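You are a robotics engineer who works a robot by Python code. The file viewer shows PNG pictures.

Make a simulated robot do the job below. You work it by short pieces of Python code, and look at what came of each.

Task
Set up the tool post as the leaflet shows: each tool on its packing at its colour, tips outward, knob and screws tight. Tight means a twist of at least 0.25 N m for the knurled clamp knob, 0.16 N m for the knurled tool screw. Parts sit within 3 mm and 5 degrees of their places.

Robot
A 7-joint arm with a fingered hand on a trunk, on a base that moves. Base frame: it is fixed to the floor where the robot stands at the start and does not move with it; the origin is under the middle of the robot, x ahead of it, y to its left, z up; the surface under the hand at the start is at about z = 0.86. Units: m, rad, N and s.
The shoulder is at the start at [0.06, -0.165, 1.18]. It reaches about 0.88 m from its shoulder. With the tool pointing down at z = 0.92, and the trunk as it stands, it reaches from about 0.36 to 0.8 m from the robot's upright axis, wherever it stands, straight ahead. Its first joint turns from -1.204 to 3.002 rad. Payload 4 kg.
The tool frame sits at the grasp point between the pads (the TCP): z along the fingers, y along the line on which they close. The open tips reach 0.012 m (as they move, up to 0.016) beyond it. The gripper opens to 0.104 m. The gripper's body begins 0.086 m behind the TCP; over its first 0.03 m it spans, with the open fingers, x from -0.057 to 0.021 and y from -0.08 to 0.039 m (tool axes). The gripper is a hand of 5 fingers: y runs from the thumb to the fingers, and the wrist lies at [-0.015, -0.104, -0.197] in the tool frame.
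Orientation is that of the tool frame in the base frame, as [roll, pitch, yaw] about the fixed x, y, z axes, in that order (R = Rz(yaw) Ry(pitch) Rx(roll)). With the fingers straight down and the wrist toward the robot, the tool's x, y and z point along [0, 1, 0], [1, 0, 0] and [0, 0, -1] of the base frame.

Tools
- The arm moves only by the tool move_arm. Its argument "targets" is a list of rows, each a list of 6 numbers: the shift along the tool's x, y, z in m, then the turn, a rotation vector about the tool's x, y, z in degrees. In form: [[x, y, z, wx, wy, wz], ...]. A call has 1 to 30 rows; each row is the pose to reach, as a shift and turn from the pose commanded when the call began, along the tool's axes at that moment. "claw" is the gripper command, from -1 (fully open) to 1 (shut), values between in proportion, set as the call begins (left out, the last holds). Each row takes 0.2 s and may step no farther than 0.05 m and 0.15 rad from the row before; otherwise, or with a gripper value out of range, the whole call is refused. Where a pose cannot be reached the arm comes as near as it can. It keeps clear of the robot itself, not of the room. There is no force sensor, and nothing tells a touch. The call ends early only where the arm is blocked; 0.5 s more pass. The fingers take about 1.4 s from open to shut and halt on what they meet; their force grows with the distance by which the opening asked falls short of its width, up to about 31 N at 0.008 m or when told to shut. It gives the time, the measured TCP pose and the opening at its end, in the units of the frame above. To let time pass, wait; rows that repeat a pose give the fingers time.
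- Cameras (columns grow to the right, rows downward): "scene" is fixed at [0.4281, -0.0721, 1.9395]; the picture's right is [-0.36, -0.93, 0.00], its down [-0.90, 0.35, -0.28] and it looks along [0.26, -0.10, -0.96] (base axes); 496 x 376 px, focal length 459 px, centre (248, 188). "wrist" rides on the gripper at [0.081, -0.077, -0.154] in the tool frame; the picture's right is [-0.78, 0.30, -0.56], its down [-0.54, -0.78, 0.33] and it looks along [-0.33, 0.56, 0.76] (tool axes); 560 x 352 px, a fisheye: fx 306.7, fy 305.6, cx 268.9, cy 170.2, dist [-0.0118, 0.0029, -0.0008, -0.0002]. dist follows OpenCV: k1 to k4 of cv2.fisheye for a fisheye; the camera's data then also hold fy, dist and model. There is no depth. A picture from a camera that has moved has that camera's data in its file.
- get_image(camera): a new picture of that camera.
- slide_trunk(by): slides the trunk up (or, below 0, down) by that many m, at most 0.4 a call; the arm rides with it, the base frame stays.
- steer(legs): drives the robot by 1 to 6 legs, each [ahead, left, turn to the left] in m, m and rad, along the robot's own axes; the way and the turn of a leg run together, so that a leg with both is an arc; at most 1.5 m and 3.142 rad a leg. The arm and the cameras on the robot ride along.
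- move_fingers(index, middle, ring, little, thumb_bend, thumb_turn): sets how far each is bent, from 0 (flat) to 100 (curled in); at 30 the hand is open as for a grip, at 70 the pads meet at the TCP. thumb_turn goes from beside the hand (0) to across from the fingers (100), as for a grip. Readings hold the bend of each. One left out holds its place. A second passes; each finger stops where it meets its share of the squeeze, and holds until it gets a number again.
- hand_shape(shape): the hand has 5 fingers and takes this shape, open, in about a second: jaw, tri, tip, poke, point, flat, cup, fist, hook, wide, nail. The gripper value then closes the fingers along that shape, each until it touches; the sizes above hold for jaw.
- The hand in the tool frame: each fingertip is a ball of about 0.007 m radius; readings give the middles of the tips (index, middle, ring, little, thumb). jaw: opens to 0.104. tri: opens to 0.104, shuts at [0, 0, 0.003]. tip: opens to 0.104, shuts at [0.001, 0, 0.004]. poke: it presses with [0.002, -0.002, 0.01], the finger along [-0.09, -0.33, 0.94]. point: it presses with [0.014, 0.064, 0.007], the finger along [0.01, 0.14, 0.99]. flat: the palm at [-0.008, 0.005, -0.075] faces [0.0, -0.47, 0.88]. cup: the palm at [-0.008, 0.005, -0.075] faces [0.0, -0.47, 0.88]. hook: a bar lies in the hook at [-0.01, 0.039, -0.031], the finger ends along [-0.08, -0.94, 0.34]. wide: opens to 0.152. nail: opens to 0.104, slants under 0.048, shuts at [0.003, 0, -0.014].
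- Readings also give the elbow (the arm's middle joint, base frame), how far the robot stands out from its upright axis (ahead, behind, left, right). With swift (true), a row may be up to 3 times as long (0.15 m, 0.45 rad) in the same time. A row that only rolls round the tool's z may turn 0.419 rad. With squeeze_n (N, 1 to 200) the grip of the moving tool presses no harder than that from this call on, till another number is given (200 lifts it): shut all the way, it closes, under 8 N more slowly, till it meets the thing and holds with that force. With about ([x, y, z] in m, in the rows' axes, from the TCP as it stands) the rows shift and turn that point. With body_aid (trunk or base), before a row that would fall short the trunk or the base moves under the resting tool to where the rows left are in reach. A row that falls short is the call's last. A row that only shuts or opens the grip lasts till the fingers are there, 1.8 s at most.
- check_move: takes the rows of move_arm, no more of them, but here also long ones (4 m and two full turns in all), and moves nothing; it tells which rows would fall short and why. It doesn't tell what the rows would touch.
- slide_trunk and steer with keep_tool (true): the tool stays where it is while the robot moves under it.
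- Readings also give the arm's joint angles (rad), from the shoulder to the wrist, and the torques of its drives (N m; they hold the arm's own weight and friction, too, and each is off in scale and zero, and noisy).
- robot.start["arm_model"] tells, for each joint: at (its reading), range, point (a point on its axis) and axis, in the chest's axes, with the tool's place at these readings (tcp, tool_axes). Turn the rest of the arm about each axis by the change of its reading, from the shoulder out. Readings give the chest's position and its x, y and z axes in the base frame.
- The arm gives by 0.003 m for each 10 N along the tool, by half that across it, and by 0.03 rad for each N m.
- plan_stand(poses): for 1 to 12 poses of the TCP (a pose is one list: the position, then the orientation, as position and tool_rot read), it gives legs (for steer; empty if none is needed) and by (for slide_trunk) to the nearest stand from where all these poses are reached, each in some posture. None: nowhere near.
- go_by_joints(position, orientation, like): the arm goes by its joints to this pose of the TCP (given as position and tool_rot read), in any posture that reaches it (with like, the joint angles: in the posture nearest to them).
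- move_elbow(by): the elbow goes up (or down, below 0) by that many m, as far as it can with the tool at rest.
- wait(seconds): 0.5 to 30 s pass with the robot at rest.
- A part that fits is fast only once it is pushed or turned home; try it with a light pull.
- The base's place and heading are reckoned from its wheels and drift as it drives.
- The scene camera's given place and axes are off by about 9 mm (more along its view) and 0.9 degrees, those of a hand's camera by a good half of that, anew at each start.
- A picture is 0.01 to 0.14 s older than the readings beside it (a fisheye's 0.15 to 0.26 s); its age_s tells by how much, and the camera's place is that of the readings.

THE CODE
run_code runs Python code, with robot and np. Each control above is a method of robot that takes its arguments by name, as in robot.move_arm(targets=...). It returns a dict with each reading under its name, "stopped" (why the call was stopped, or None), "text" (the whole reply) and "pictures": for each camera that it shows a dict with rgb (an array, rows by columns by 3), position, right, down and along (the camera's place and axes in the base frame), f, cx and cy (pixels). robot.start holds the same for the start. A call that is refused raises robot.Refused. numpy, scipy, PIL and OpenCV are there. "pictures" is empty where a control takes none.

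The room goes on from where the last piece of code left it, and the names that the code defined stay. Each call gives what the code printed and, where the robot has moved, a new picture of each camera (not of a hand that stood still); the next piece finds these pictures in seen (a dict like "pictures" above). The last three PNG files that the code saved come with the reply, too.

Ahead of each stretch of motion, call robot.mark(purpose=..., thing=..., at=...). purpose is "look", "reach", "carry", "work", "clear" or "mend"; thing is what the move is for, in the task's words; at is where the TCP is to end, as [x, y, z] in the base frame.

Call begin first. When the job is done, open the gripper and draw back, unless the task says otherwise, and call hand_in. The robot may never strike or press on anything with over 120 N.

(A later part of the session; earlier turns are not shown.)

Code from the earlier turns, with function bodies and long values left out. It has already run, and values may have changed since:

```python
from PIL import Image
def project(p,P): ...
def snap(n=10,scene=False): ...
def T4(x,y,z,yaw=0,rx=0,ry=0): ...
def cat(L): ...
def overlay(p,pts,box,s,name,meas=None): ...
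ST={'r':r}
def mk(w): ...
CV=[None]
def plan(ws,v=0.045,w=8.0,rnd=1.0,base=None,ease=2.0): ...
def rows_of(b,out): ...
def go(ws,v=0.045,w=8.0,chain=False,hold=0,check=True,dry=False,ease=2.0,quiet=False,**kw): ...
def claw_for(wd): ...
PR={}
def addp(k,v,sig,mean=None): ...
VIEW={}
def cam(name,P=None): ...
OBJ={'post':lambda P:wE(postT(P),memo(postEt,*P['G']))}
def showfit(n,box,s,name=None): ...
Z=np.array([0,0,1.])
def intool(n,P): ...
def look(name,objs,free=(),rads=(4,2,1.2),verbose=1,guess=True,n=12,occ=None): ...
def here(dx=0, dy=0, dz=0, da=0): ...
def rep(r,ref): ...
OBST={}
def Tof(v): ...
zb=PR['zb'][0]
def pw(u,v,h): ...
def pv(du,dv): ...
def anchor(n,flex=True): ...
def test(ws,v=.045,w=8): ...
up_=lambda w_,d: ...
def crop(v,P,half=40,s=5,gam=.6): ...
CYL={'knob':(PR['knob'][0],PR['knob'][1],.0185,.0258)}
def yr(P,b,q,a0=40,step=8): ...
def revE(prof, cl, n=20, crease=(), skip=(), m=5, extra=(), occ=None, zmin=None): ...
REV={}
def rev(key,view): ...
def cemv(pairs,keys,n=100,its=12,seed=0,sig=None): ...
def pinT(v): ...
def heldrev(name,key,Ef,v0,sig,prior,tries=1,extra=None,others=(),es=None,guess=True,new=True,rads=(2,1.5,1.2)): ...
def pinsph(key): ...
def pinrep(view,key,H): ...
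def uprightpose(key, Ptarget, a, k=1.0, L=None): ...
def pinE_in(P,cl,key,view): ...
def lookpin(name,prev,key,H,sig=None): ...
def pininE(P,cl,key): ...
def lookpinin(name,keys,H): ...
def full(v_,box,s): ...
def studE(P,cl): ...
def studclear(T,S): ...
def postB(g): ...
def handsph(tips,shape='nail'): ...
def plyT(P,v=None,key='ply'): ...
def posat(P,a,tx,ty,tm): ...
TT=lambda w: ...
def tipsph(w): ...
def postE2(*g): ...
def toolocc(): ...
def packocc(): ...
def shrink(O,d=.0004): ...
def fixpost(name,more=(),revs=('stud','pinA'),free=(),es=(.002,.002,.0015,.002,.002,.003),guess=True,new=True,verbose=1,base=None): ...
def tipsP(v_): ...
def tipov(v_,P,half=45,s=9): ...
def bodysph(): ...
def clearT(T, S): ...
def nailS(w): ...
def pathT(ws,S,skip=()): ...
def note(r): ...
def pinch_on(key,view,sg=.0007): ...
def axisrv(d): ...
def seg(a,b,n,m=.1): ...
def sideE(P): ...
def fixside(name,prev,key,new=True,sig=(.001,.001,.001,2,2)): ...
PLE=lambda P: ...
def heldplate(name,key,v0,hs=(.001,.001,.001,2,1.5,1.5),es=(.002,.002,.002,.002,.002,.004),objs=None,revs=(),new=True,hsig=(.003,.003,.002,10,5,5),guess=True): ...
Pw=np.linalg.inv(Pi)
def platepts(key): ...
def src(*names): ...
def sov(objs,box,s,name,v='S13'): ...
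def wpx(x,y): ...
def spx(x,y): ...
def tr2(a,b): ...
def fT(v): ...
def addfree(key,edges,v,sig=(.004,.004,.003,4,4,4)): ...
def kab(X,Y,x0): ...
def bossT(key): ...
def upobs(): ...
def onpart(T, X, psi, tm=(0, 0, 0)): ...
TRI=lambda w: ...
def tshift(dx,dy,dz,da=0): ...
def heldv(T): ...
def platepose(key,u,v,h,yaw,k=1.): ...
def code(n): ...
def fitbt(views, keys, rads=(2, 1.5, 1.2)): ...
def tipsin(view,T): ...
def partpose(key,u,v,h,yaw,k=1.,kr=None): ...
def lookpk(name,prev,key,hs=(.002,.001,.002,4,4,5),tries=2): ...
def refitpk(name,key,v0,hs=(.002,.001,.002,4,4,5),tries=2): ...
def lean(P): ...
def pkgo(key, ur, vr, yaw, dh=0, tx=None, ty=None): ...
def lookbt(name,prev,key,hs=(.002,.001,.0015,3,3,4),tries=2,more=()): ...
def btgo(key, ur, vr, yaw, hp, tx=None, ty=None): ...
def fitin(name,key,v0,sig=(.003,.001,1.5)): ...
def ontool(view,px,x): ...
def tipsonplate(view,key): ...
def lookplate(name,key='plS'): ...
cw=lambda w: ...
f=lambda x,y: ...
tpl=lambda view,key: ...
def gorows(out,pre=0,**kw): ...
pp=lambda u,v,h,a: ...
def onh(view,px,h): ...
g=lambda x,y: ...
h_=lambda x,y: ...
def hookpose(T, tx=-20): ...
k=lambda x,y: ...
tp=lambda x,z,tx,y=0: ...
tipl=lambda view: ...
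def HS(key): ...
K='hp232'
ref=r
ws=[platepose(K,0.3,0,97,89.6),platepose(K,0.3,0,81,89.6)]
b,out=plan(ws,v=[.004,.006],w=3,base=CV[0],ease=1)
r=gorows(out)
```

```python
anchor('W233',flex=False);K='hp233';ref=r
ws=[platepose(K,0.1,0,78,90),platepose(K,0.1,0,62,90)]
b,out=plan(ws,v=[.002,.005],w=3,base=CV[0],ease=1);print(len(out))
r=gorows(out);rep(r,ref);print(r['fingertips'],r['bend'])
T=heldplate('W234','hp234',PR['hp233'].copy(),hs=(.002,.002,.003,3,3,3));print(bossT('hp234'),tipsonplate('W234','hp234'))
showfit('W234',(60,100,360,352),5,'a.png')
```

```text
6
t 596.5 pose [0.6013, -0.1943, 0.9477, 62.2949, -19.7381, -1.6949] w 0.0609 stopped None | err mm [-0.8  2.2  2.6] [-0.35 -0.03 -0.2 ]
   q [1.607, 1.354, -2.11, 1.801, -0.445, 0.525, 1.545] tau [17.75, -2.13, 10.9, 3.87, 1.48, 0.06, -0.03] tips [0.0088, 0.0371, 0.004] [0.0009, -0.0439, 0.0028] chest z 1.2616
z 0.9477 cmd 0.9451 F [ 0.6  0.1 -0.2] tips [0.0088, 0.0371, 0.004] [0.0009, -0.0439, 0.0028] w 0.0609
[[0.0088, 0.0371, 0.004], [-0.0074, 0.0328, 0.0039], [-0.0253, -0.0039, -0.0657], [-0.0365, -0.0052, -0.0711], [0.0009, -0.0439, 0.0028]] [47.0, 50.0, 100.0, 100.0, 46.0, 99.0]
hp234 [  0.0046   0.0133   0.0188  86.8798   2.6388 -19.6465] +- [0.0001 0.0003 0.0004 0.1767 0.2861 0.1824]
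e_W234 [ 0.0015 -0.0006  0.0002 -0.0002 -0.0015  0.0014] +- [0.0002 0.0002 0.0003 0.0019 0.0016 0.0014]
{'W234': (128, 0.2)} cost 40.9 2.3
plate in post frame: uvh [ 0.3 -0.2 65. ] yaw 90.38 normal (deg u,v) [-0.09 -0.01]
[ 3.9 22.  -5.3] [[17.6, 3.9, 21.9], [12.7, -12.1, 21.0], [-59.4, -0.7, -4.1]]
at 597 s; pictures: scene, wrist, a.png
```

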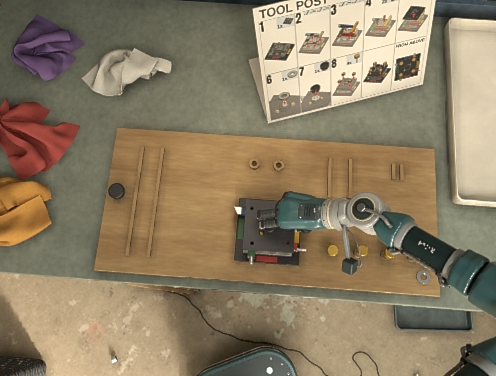

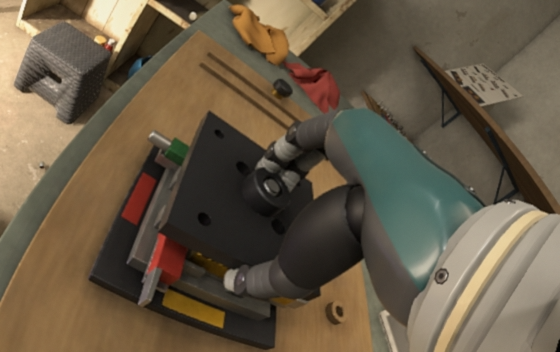

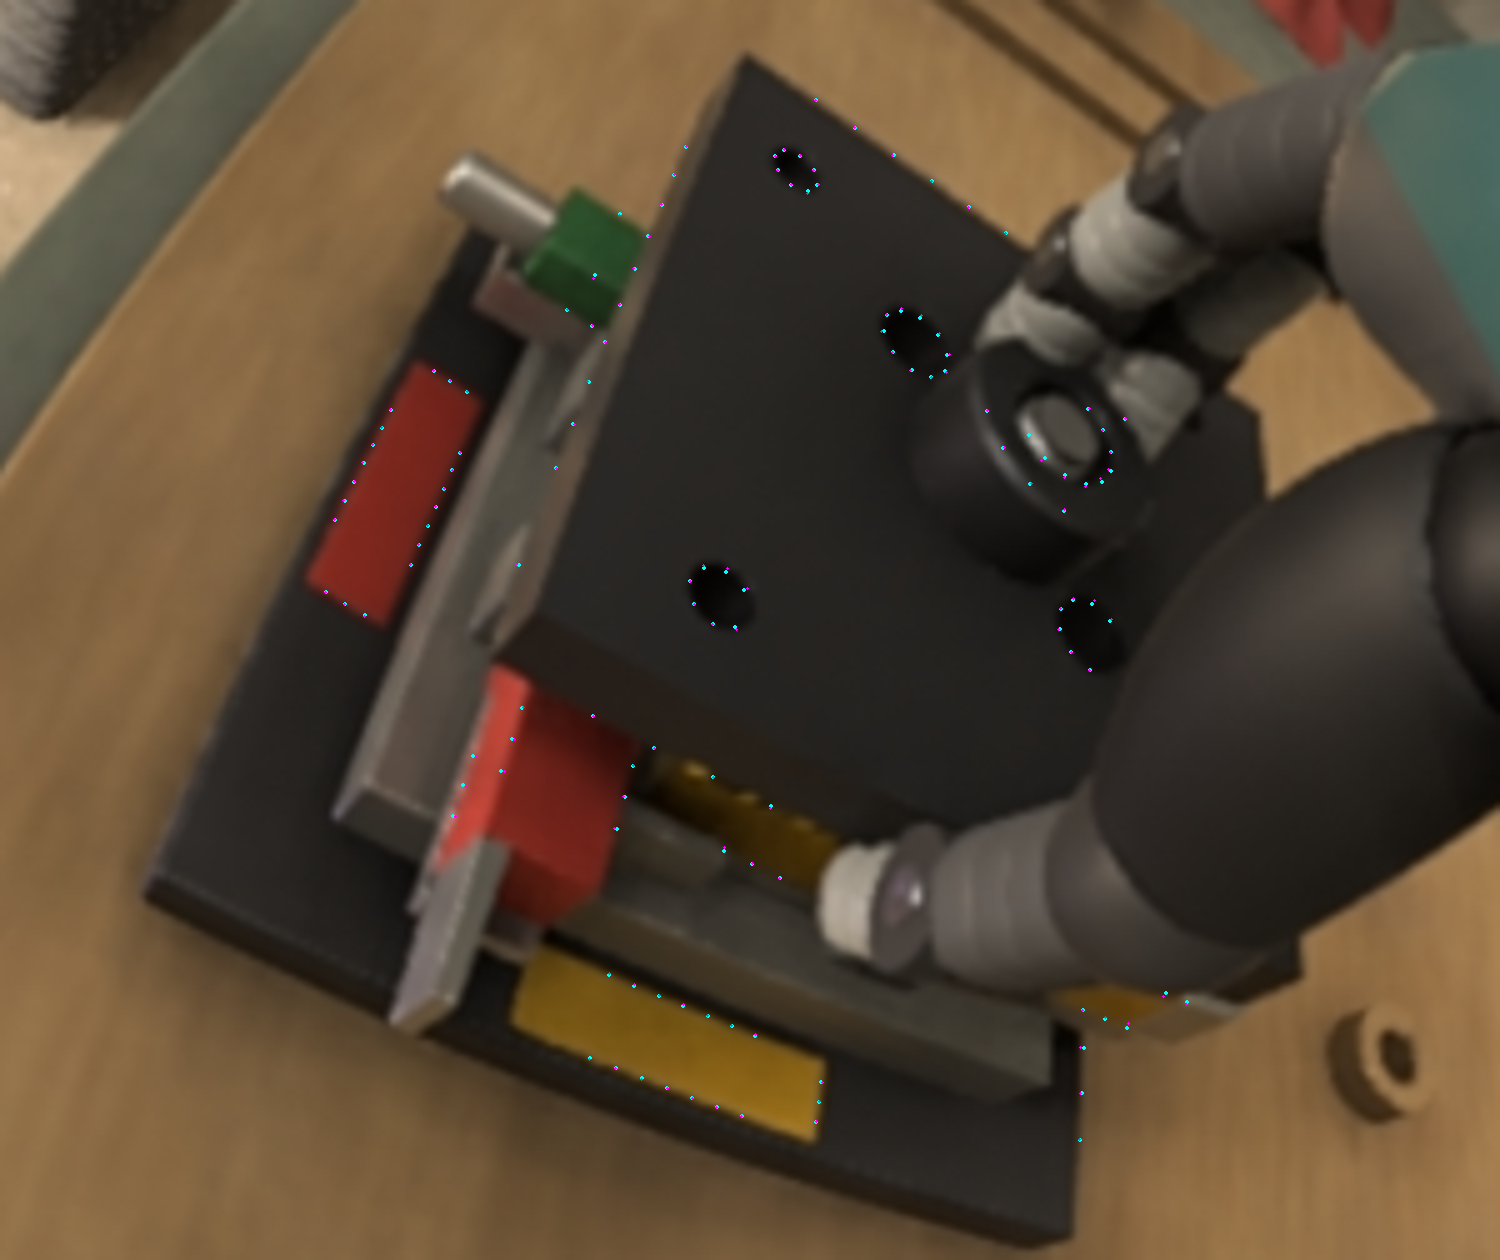

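```python
r=go([here(0,0,-.0185)],v=.004,ease=1.5,chain=True,check=False);rep(r,ref);print(r['fingertips'],r['bend'])
T=heldplate('W235','hp235',PR['hp234'].copy(),hs=(.002,.002,.003,3,3,3));print(bossT('hp235'),tipsonplate('W235','hp235'))
showfit('W235',(60,100,360,352),5,'a.png')
```

```text
t 598.2 pose [0.6027, -0.1946, 0.9354, 62.3, -20.0818, -1.6961] w 0.0604 stopped None | err mm [0.6 1.9 8.8] [-0.34 -0.37 -0.2 ]
   q [1.541, 1.332, -2.084, 1.77, -0.382, 0.513, 1.463] tau [13.19, -1.99, 7.4, 2.34, 0.6, -0.27, -0.12] tips [0.0088, 0.0371, 0.004] [0.0009, -0.0439, 0.0028] chest z 1.2613
z 0.9354 cmd 0.9266 F [0.1 0.8 9.4] tips [0.0088, 0.0371, 0.004] [0.0009, -0.0439, 0.0028] w 0.0604
[[0.0088, 0.0371, 0.004], [-0.0074, 0.0328, 0.0039], [-0.0253, -0.0039, -0.0657], [-0.0365, -0.0052, -0.0711], [0.0009, -0.0439, 0.0028]] [47.0, 50.0, 100.0, 100.0, 46.0, 99.0]
hp235 [  0.005    0.0129   0.0181  86.7541   3.1717 -20.1217] +- [0.0002 0.0003 0.0005 0.1747 0.288  0.1966]
e_W235 [-0.0003 -0.0017 -0.0005 -0.     -0.0006  0.0013] +- [0.0002 0.0001 0.0002 0.0019 0.0017 0.0014]
{'W235': (111, 0.2)} cost 32.4 2.2
plate in post frame: uvh [-0.1 -0.1 50.3] yaw 90.56 normal (deg u,v) [0.39 0.07]
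[ 4.1 21.8 -6. ] [[18.1, 3.6, 21.5], [13.1, -12.4, 20.7], [-58.7, -1.2, -5.1]]
at 599 s; pictures: scene, wrist, a.png
```

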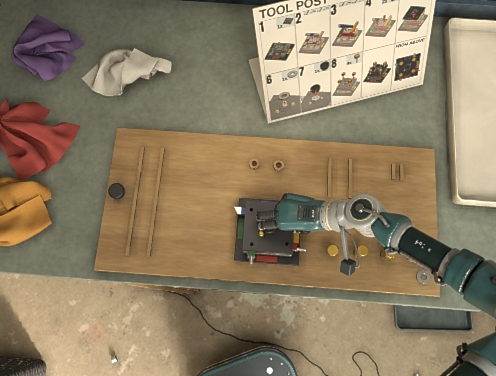

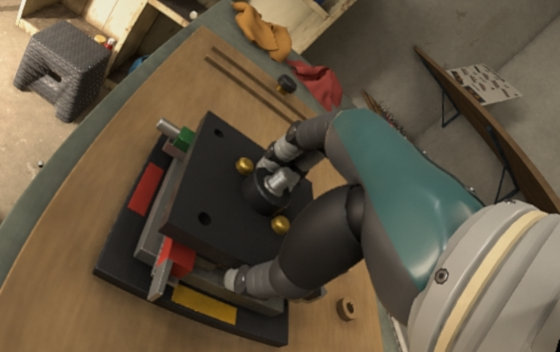

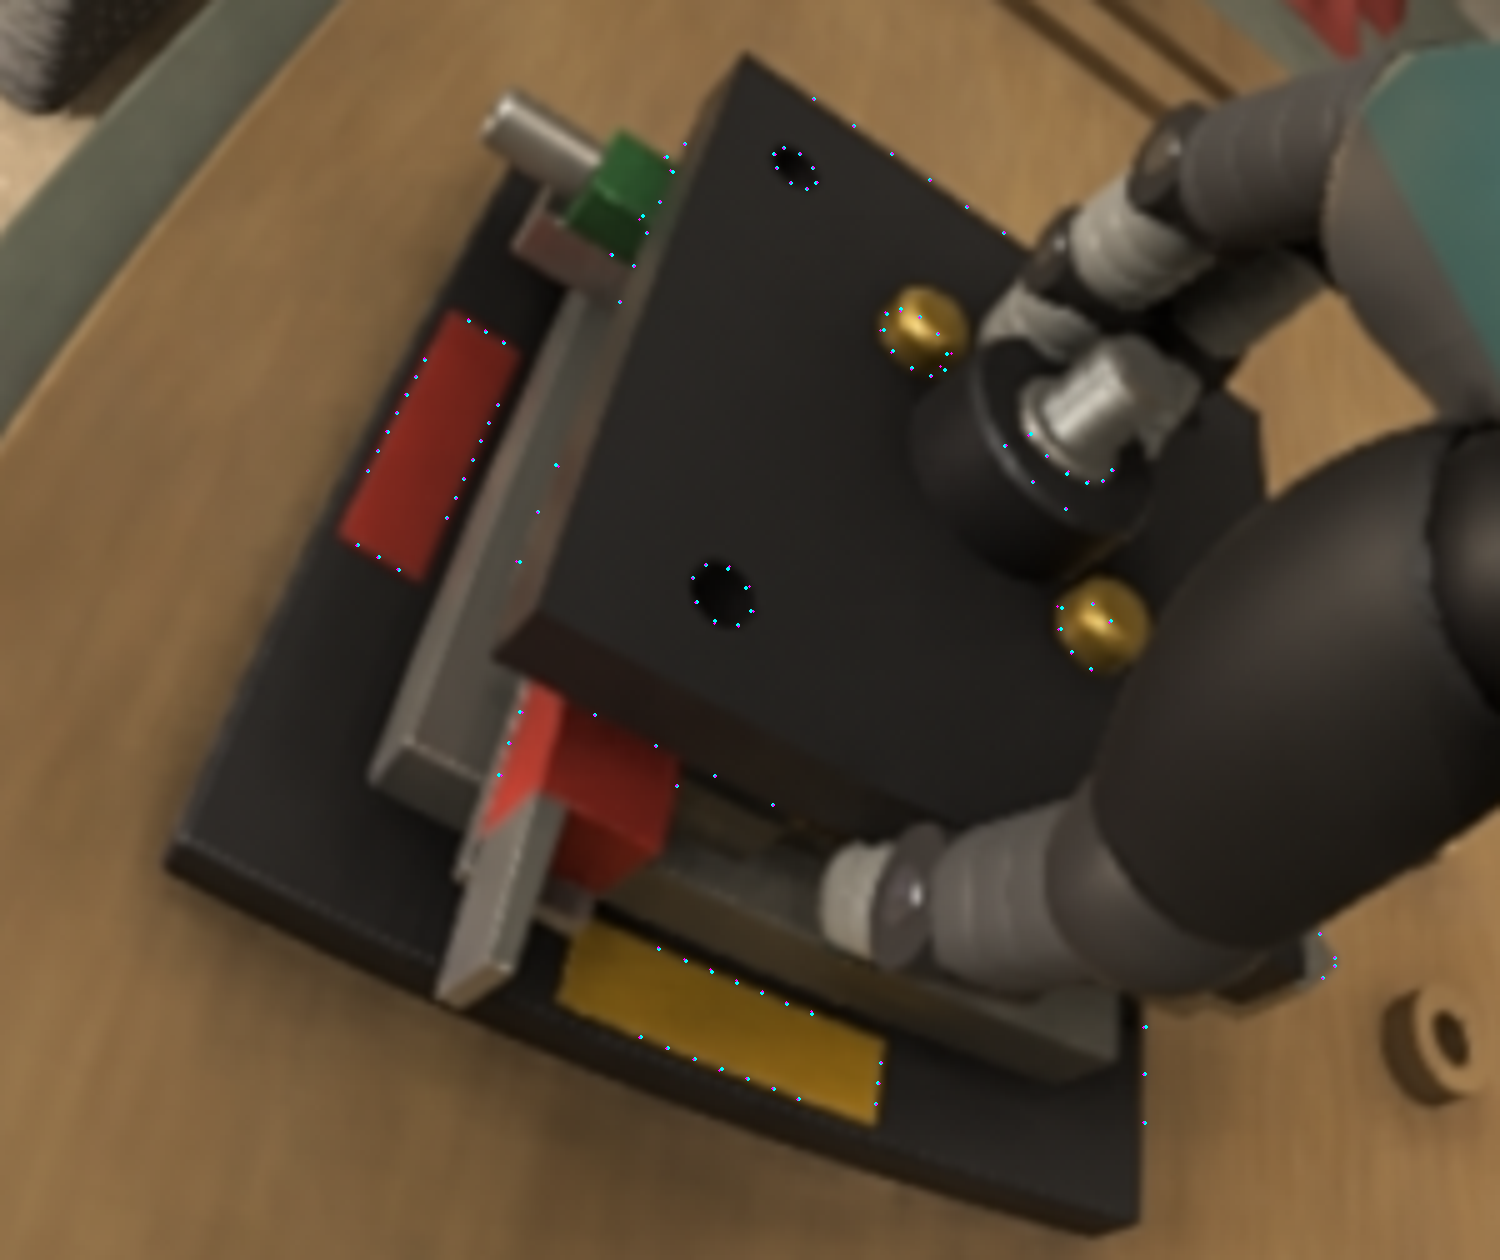

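```python
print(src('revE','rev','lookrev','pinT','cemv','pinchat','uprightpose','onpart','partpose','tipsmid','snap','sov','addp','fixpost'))
print(PR['KG'],PR['knob'],PR['SG'],PR['PNG'],PR['pinA'])
print(REV.keys())
Pwz=np.array([.383,-.47,zb])
ims=[crop(v,Pwz,30,9,.8) for v in ('W106','W142','W144','W146')]
im=Image.new('RGB',(1080,1080))
for i,x in enumerate(ims): im.paste(x,((i%2)*540,(i//2)*540))
im.save('a.png')
```

```text
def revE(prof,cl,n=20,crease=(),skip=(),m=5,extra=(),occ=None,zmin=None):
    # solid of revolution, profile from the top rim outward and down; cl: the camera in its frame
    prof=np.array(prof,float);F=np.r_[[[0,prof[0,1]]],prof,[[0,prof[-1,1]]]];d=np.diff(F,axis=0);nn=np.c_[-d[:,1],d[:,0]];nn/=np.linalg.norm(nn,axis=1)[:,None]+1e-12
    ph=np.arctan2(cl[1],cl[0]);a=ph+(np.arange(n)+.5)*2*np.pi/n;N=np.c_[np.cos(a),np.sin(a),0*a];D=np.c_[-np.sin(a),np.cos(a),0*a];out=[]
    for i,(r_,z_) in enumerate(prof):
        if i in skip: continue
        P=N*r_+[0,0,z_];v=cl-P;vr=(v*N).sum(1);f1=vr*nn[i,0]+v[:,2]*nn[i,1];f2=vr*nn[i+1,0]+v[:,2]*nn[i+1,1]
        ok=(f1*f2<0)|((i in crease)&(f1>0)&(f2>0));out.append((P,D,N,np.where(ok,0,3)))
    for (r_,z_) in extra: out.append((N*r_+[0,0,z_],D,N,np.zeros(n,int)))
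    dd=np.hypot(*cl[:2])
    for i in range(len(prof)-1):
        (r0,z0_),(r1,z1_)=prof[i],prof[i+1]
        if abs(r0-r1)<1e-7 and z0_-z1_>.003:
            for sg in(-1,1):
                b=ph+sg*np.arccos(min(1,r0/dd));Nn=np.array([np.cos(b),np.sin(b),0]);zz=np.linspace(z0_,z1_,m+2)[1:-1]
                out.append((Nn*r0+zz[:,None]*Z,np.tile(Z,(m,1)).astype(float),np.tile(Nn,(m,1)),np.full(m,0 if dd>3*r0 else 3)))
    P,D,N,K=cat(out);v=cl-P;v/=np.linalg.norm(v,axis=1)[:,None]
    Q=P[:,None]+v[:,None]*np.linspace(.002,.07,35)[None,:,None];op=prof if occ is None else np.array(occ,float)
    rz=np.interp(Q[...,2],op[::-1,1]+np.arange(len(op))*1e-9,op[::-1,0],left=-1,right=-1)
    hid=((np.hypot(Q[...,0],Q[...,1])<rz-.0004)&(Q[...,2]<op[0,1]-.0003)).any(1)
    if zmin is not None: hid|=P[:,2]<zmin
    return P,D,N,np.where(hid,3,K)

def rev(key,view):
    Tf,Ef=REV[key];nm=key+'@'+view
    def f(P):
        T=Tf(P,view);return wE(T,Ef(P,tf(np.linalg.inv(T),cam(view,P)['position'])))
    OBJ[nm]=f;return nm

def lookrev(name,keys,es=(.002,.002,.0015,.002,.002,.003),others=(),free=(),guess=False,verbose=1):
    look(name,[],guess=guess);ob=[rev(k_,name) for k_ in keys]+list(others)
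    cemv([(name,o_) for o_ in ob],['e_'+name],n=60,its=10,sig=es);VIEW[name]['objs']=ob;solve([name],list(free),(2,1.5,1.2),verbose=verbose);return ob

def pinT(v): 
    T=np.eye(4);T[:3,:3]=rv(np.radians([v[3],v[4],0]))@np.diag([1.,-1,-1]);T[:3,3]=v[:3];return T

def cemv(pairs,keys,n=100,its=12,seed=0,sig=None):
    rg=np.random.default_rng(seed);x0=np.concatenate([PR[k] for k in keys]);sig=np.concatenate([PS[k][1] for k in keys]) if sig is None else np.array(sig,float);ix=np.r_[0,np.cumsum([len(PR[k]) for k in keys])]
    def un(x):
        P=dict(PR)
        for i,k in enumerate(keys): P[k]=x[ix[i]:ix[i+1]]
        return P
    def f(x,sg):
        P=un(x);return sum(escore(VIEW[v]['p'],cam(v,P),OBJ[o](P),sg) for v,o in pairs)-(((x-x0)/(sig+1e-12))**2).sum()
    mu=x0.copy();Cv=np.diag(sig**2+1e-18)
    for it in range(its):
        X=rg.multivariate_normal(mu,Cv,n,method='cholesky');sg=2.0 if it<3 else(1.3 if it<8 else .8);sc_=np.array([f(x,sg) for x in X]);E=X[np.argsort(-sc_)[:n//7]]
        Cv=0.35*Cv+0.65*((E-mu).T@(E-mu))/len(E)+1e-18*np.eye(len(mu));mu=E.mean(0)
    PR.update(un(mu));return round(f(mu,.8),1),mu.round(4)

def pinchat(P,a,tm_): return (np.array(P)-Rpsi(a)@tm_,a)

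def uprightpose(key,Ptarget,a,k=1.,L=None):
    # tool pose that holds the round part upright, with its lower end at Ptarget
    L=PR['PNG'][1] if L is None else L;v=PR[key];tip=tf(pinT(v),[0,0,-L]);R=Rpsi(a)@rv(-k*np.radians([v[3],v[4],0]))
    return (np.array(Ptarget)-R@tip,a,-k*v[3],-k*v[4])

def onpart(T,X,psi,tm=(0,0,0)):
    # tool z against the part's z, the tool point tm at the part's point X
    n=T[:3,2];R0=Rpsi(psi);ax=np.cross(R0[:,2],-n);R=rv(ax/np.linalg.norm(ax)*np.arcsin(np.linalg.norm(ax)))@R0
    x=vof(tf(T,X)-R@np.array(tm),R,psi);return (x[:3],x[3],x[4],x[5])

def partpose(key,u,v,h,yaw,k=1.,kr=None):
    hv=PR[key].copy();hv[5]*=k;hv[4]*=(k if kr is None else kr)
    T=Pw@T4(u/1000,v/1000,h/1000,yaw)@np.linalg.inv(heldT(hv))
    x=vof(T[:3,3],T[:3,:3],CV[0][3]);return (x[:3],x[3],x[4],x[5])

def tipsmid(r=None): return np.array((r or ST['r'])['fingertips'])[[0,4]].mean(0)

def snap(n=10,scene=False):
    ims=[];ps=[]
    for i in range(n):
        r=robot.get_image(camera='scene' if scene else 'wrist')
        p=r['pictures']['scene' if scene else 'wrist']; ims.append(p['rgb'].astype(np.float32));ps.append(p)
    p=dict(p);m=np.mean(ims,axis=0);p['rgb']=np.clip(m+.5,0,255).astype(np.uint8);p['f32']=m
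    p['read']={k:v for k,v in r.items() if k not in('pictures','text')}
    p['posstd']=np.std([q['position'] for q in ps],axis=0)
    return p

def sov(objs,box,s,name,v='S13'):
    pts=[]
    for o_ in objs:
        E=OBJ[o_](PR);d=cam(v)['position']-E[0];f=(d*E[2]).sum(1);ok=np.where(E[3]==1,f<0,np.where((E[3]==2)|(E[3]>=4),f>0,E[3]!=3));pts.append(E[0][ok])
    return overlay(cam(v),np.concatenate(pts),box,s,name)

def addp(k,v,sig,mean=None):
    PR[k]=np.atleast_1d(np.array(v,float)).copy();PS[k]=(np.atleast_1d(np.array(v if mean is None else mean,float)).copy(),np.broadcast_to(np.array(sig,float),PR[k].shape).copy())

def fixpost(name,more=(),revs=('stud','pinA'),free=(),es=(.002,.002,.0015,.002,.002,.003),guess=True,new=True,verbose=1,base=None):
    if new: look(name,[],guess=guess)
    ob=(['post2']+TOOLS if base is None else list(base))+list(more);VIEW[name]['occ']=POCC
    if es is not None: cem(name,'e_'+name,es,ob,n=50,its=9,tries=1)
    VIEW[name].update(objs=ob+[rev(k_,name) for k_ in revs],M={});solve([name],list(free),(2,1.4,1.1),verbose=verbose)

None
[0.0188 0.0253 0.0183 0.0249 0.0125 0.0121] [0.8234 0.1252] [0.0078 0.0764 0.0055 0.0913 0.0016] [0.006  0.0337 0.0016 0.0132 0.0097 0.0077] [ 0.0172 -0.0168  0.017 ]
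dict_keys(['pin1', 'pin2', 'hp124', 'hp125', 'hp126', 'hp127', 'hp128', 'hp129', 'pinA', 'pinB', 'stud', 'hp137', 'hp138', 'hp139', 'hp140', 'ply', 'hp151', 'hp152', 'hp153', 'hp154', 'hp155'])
at 599 s; pictures: a.png
```

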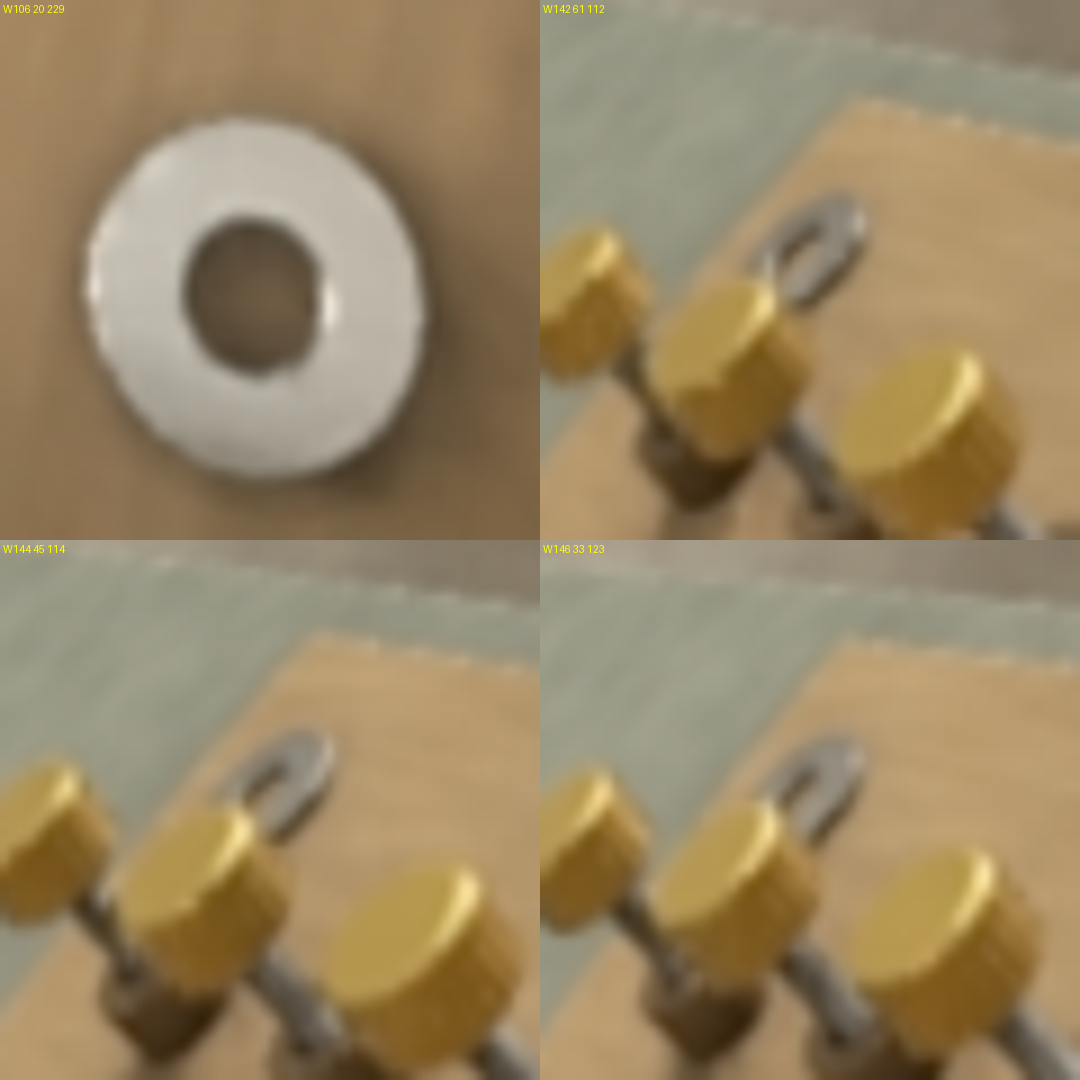

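```python
addp('WG',[.0165,.0072,.003],[.003,.002,.0015]);addp('wa',[.383,-.47],[.006,.006])
def washE(P,cl):
    R,ri,t=P['WG'];E=revE([(R,t),(R,0)],cl,n=24,crease=(0,),m=0)
    a=np.arange(14)*2*np.pi/14;N=np.c_[np.cos(a),np.sin(a),0*a];D=np.c_[-np.sin(a),np.cos(a),0*a]
    return cat([E,(N*ri+[0,0,t],D,-N,np.zeros(14,int))])
REV['wa']=((lambda P,v:T4(P['wa'][0],P['wa'][1],zb,0)),washE)
for v_ in('W106',):
    o_=rev('wa',v_);print(cemv([(v_,o_)],['wa','WG'],n=100,its=12))
    print(PR['e_'+v_].round(4),VIEW[v_]['objs'])
E=OBJ['wa@W106'](PR);overlay(cam('W106'),E[0][E[3]!=3],(20,229,80,289),14,'a.png')
# best leaflet view
Pl=np.array([.87,-.47,.93]);best=[]
for v_ in VIEW:
    if v_[0]!='W': continue
    c=cam(v_);d=Pl-c['position']
    if d@c['along']<0: continue
    uv=project(c,Pl)
    if 60<uv[0]<500 and 50<uv[1]<300: best.append((round(np.linalg.norm(d),3),v_,uv.round()))
print(sorted(best)[:12])
```

```text
(np.float64(44.4), array([ 0.3808, -0.4722,  0.0158,  0.0068,  0.0029]))
[-0.     -0.     -0.0008 -0.0004 -0.0015 -0.    ] ['post', 'yt_in', 'rt_in', 'railA', 'railB']
[(np.float64(0.291), 'W77', array([462., 230.])), (np.float64(0.302), 'W76', array([464., 219.])), (np.float64(0.304), 'W75', array([456., 204.])), (np.float64(0.305), 'W78', array([429., 233.])), (np.float64(0.308), 'W74', array([441., 205.])), (np.float64(0.358), 'W32', array([443., 174.])), (np.float64(0.37), 'W29', array([348.,  64.])), (np.float64(0.388), 'W36', array([500., 295.])), (np.float64(0.389), 'W35', array([493., 296.])), (np.float64(0.391), 'W37', array([489., 299.])), (np.float64(0.394), 'W38', array([481., 298.])), (np.float64(0.406), 'W109', array([426.,  70.]))]
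at 599 s; pictures: a.png
```

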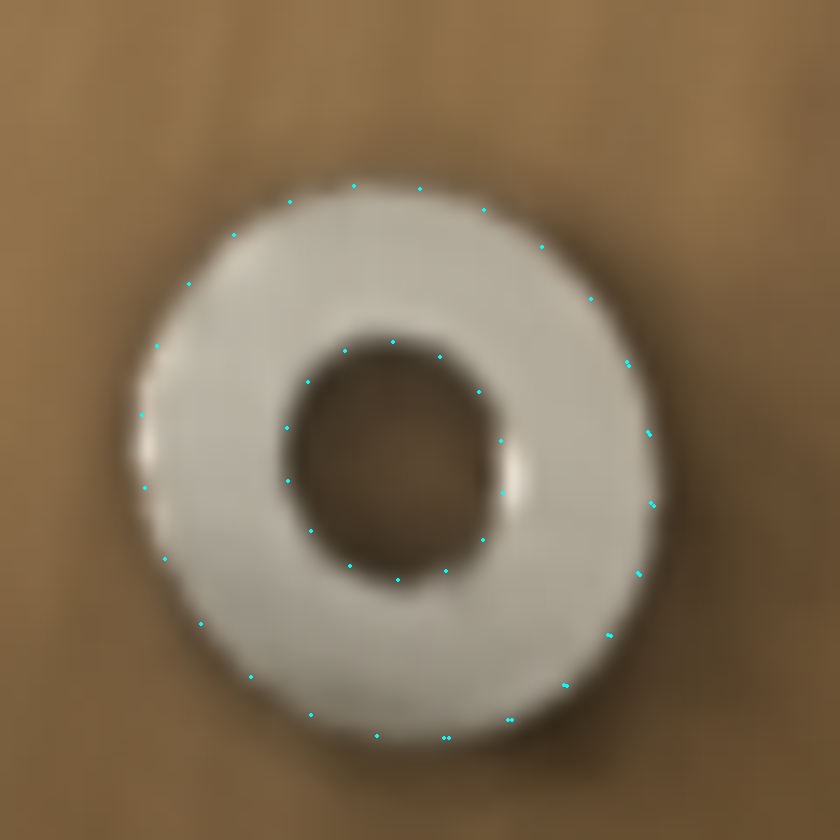

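```python
ims=[full(v_,(360,90,560,352),4) for v_ in('W77','W74')]
im=Image.new('RGB',(1600,1048))
for i,x in enumerate(ims): im.paste(x,(i*800,0))
im.save('a.png')
p=snap(10,scene=True);Image.fromarray(p['rgb']).crop((245,0,445,130)).resize((1600,1040),Image.LANCZOS).save('b.png')
```

```text
at 602 s; pictures: a.png, b.png
```

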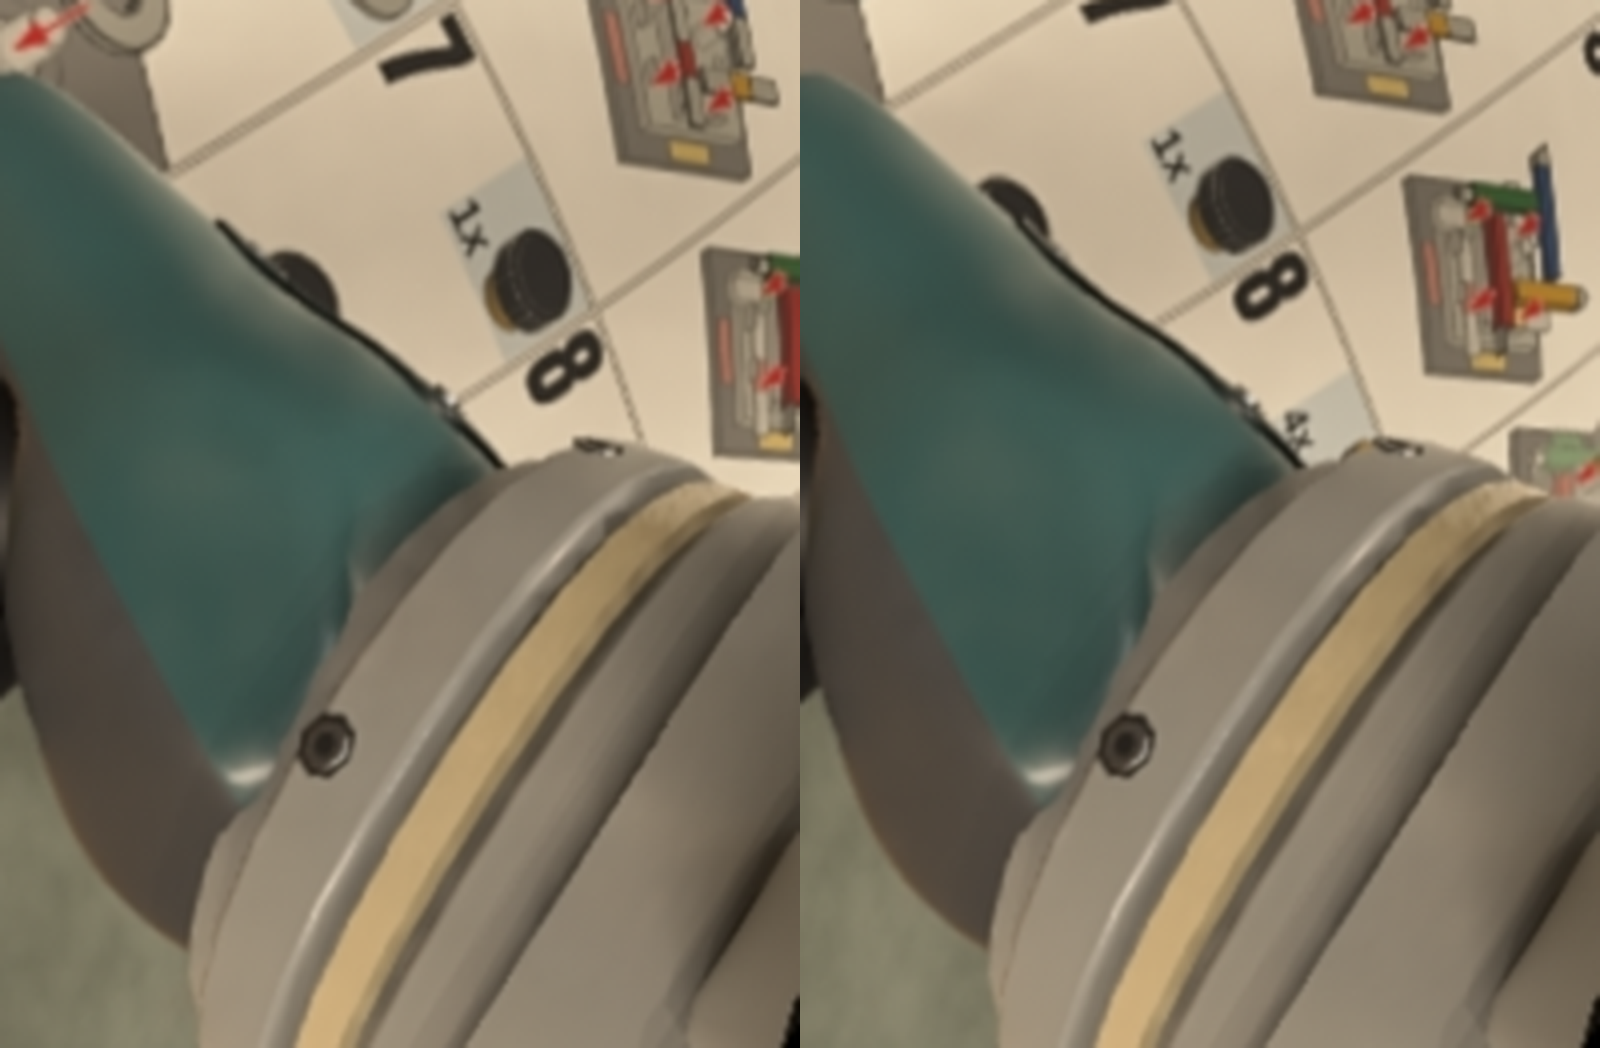

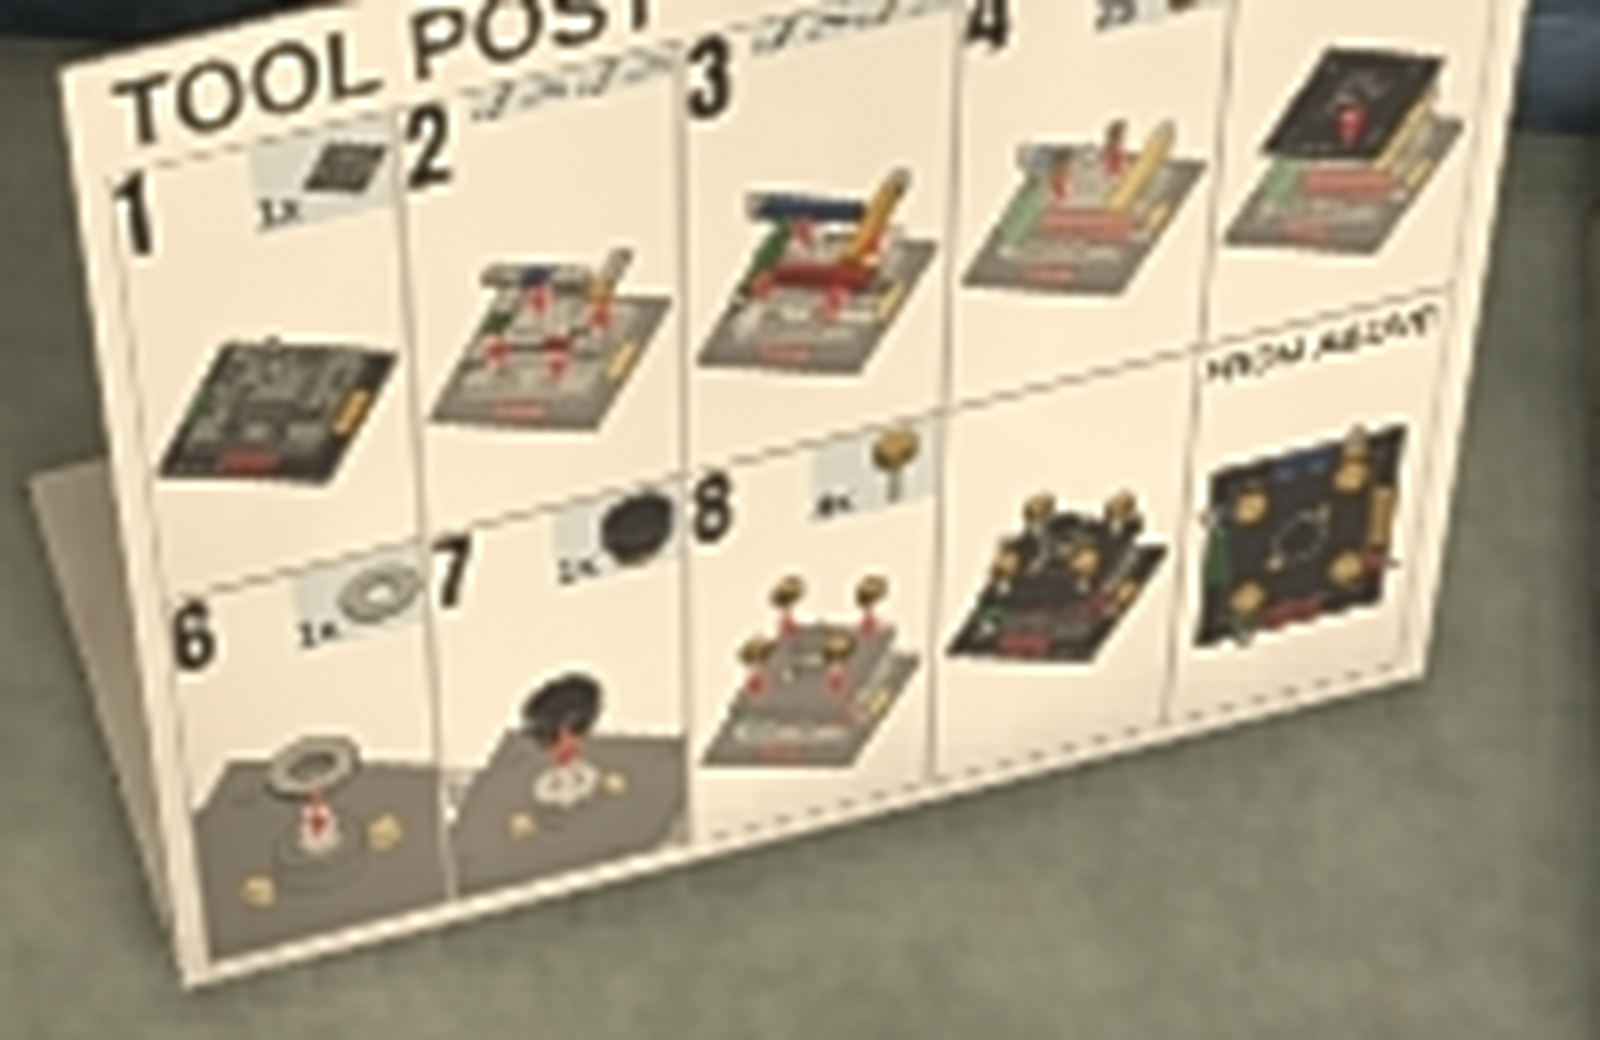

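```python
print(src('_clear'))
del OBST['plate']
OBST['top']=(Pw@T4(0,0,.0498,90),[(-.0561,.0561,-.0561,.0561,0,.0118)])
CYL['boss']=(PR['post'][0],PR['post'][1],.016,.0765)
TMW=np.array([.0028,-.0006,-.0145])
Pwa=np.r_[PR['wa'],zb]
for ps in range(-120,100,20):
    w_=posat(Pwa+Z*.0095,ps,0,0,TMW);c_=[x for x in clearT(Tof(mk(w_)),nailS(.044)) if x[1] not in('board','table')]
    print(ps,[(round(d*1000,1),n) for d,n,i in c_[:2]])
b_=tuple(ST['r']['chest position']);q=np.array(ST['r']['joint angles'])
print(yr(Pwa+Z*0,b_,q,a0=-20),yr(pw(0,0,70),b_,q,a0=40))
```

```text
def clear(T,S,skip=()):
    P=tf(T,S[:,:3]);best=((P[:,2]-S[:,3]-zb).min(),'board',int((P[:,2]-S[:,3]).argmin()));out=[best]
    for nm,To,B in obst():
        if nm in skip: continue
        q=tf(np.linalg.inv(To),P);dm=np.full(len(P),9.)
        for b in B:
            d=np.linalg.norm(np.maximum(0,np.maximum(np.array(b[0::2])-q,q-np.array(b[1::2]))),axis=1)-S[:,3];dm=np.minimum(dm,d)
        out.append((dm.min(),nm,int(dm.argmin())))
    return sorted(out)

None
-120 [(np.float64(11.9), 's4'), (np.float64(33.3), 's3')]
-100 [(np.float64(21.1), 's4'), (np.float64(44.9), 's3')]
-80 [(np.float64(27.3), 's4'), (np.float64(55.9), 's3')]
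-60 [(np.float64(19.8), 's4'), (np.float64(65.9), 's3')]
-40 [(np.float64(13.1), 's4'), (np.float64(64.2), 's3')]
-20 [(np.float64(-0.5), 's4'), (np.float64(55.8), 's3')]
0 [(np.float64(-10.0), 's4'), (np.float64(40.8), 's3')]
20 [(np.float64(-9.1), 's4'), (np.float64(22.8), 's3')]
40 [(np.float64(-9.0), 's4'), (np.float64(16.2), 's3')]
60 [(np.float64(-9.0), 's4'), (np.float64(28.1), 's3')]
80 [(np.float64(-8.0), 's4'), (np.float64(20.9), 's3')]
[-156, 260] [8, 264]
at 602 s; pictures: none, as the robot has not moved
```

```python
v=CV[0];psW=-50
wW=posat(Pwa+Z*.0095,psW,0,0,TMW)
robot.mark(purpose='clear',thing='top plate',at=[float(x) for x in v[:3]+Z*.06])
r=go([here(0,0,.0055)],v=.002,ease=1,hold=1,chain=True,check=False,claw=claw_for(.086));rep(r,ref);print(r['fingertips'])
anchor0=CV[0].copy()
ws=[here(0,-.004,.012),(CV[0][:3]+Z*.055+pv(0,-.012 if False else 0)*0,55,-12,0),(np.array([.50,-.335,.99]),5,0,0),up_(wW,.055)]
S_=TRI(.086);pathT(ws,S_)
test(ws+[wW])
```

```text
t 603.8 pose [0.6013, -0.1935, 0.9352, 62.1977, -19.7395, -1.4611] w 0.0856 stopped None | err mm [-0.8  3.   3.1] [-0.45 -0.03  0.03]
   q [1.55, 1.333, -2.089, 1.777, -0.394, 0.511, 1.482] tau [12.82, -1.41, 6.59, 2.17, 0.37, 0.22, -0.09] tips [0.009, 0.0498, 0.0039] [0.0002, -0.0513, 0.0035] chest z 1.2626
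z 0.9352 cmd 0.9321 F [3.1 2.6 9. ] tips [0.009, 0.0498, 0.0039] [0.0002, -0.0513, 0.0035] w 0.0856
[[0.009, 0.0498, 0.0039], [-0.0078, 0.0515, 0.0041], [-0.0262, -0.0073, -0.0547], [-0.0361, -0.0078, -0.0619], [0.0002, -0.0513, 0.0035]]
{'s4': (1.5, 0.92, 0), 'top': (2.9, 0.0, 16), 'boss': (5.7, 0.02, 0), 'pinB': (7.6, 0.0, 0), 'post': (11.4, 0.0, 15), 'yt': (14.0, 0.0, 15)}
19 every row is in reach
fingertips at the last pose, as now bent (base frame): [[0.417, -0.504, 0.863], [0.403, -0.517, 0.863], [0.354, -0.482, 0.922], [0.345, -0.488, 0.929], [0.345, -0.432, 0.864]]
at 604 s; pictures: scene, wrist
```

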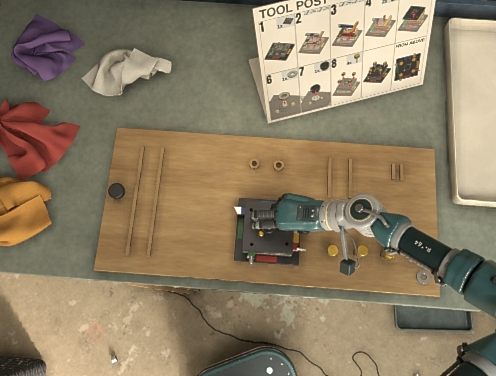

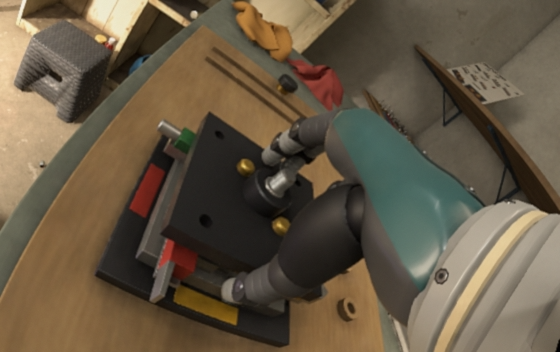

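```python
ws=[here(0,-.004,.012),(CV[0][:3]+Z*.056,55,-12,0),(np.array([.50,-.335,.995]),5,0,0),up_(wW,.075)]
pathT(ws,S_)
robot.mark(purpose='reach',thing='washer',at=[float(x) for x in wW[0]])
r=go(ws,v=[.008,.02,.035,.035],w=8.3,chain=True)
r=robot.hand_shape(shape='nail');note(r)
pathT([up_(wW,.014)],nailS(.06))
r=go([up_(wW,.055),up_(wW,.014)],v=[.005,.012],hold=1,chain=True,claw=claw_for(.042));ref=r;print(r['fingertips'])
look('W236',[],guess=False)
o_=rev('wa','W236');print(cemv([('W236',o_)],['wa','WG'],n=80,its=12,sig=[.004,.004,.0005,.0005,.0008]))
print('washer in tool',(intool('W236',np.r_[PR['wa'],zb])*1000).round(1))
E=OBJ[o_](PR);uv=project(cam('W236'),np.r_[PR['wa'],zb]).astype(int);overlay(cam('W236'),E[0][E[3]!=3],(uv[0]-70,uv[1]-70,uv[0]+70,uv[1]+70),8,'a.png')
```

```text
{'top': (2.9, 0.0, 16), 'boss': (5.7, 0.02, 0), 'pinB': (7.6, 0.0, 0), 'post': (11.4, 0.0, 15), 'yt': (14.0, 0.0, 15), 'yp': (17.0, 0.0, 15)}
t 611.1 pose [0.3785, -0.4714, 0.9432, -50.4085, -0.3204, -0.0573] w 0.0856 stopped None | err mm [-0.6  3.   3.7] [-0.41 -0.32 -0.06]
   q [-0.047, 2.197, -1.119, 2.243, 0.01, -0.593, 2.597] tau [3.77, 10.29, 2.87, -0.45, -0.12, -0.86, -0.14] tips [0.009, 0.0498, 0.0039] [0.0002, -0.0513, 0.0035] chest z 1.2621
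{'board': (15.6, 0.94, 15), 's4': (20.4, 0.94, 0), 'table': (24.6, 0.94, 15), 's3': (73.2, 0.94, 116), 's2': (121.9, 0.94, 29), 's1': (155.8, 0.94, 108)}
t 615.6 pose [0.379, -0.4726, 0.8813, -50.2939, -0.2058, -0.0573] w 0.0426 stopped None | err mm [-0.1  1.8  2.8] [-0.29 -0.21 -0.06]
   q [-0.068, 1.984, -1.122, 2.143, -0.03, -0.688, 2.545] tau [3.68, 11.32, 3.19, 1.39, -0.13, -0.9, -0.15] tips [0.0014, 0.0281, -0.0144] [0.0015, -0.0292, -0.0149] chest z 1.2621
[[0.0014, 0.0281, -0.0144], [-0.0092, -0.0044, -0.0472], [-0.0244, -0.0073, -0.0545], [-0.0361, -0.0092, -0.062], [0.0015, -0.0292, -0.0149]]
(np.float64(26.4), array([ 0.3823, -0.4712,  0.0159,  0.0067,  0.003 ]))
washer in tool [ 3.1  1.3 10.2]
at 616 s; pictures: scene, wrist, a.png
```

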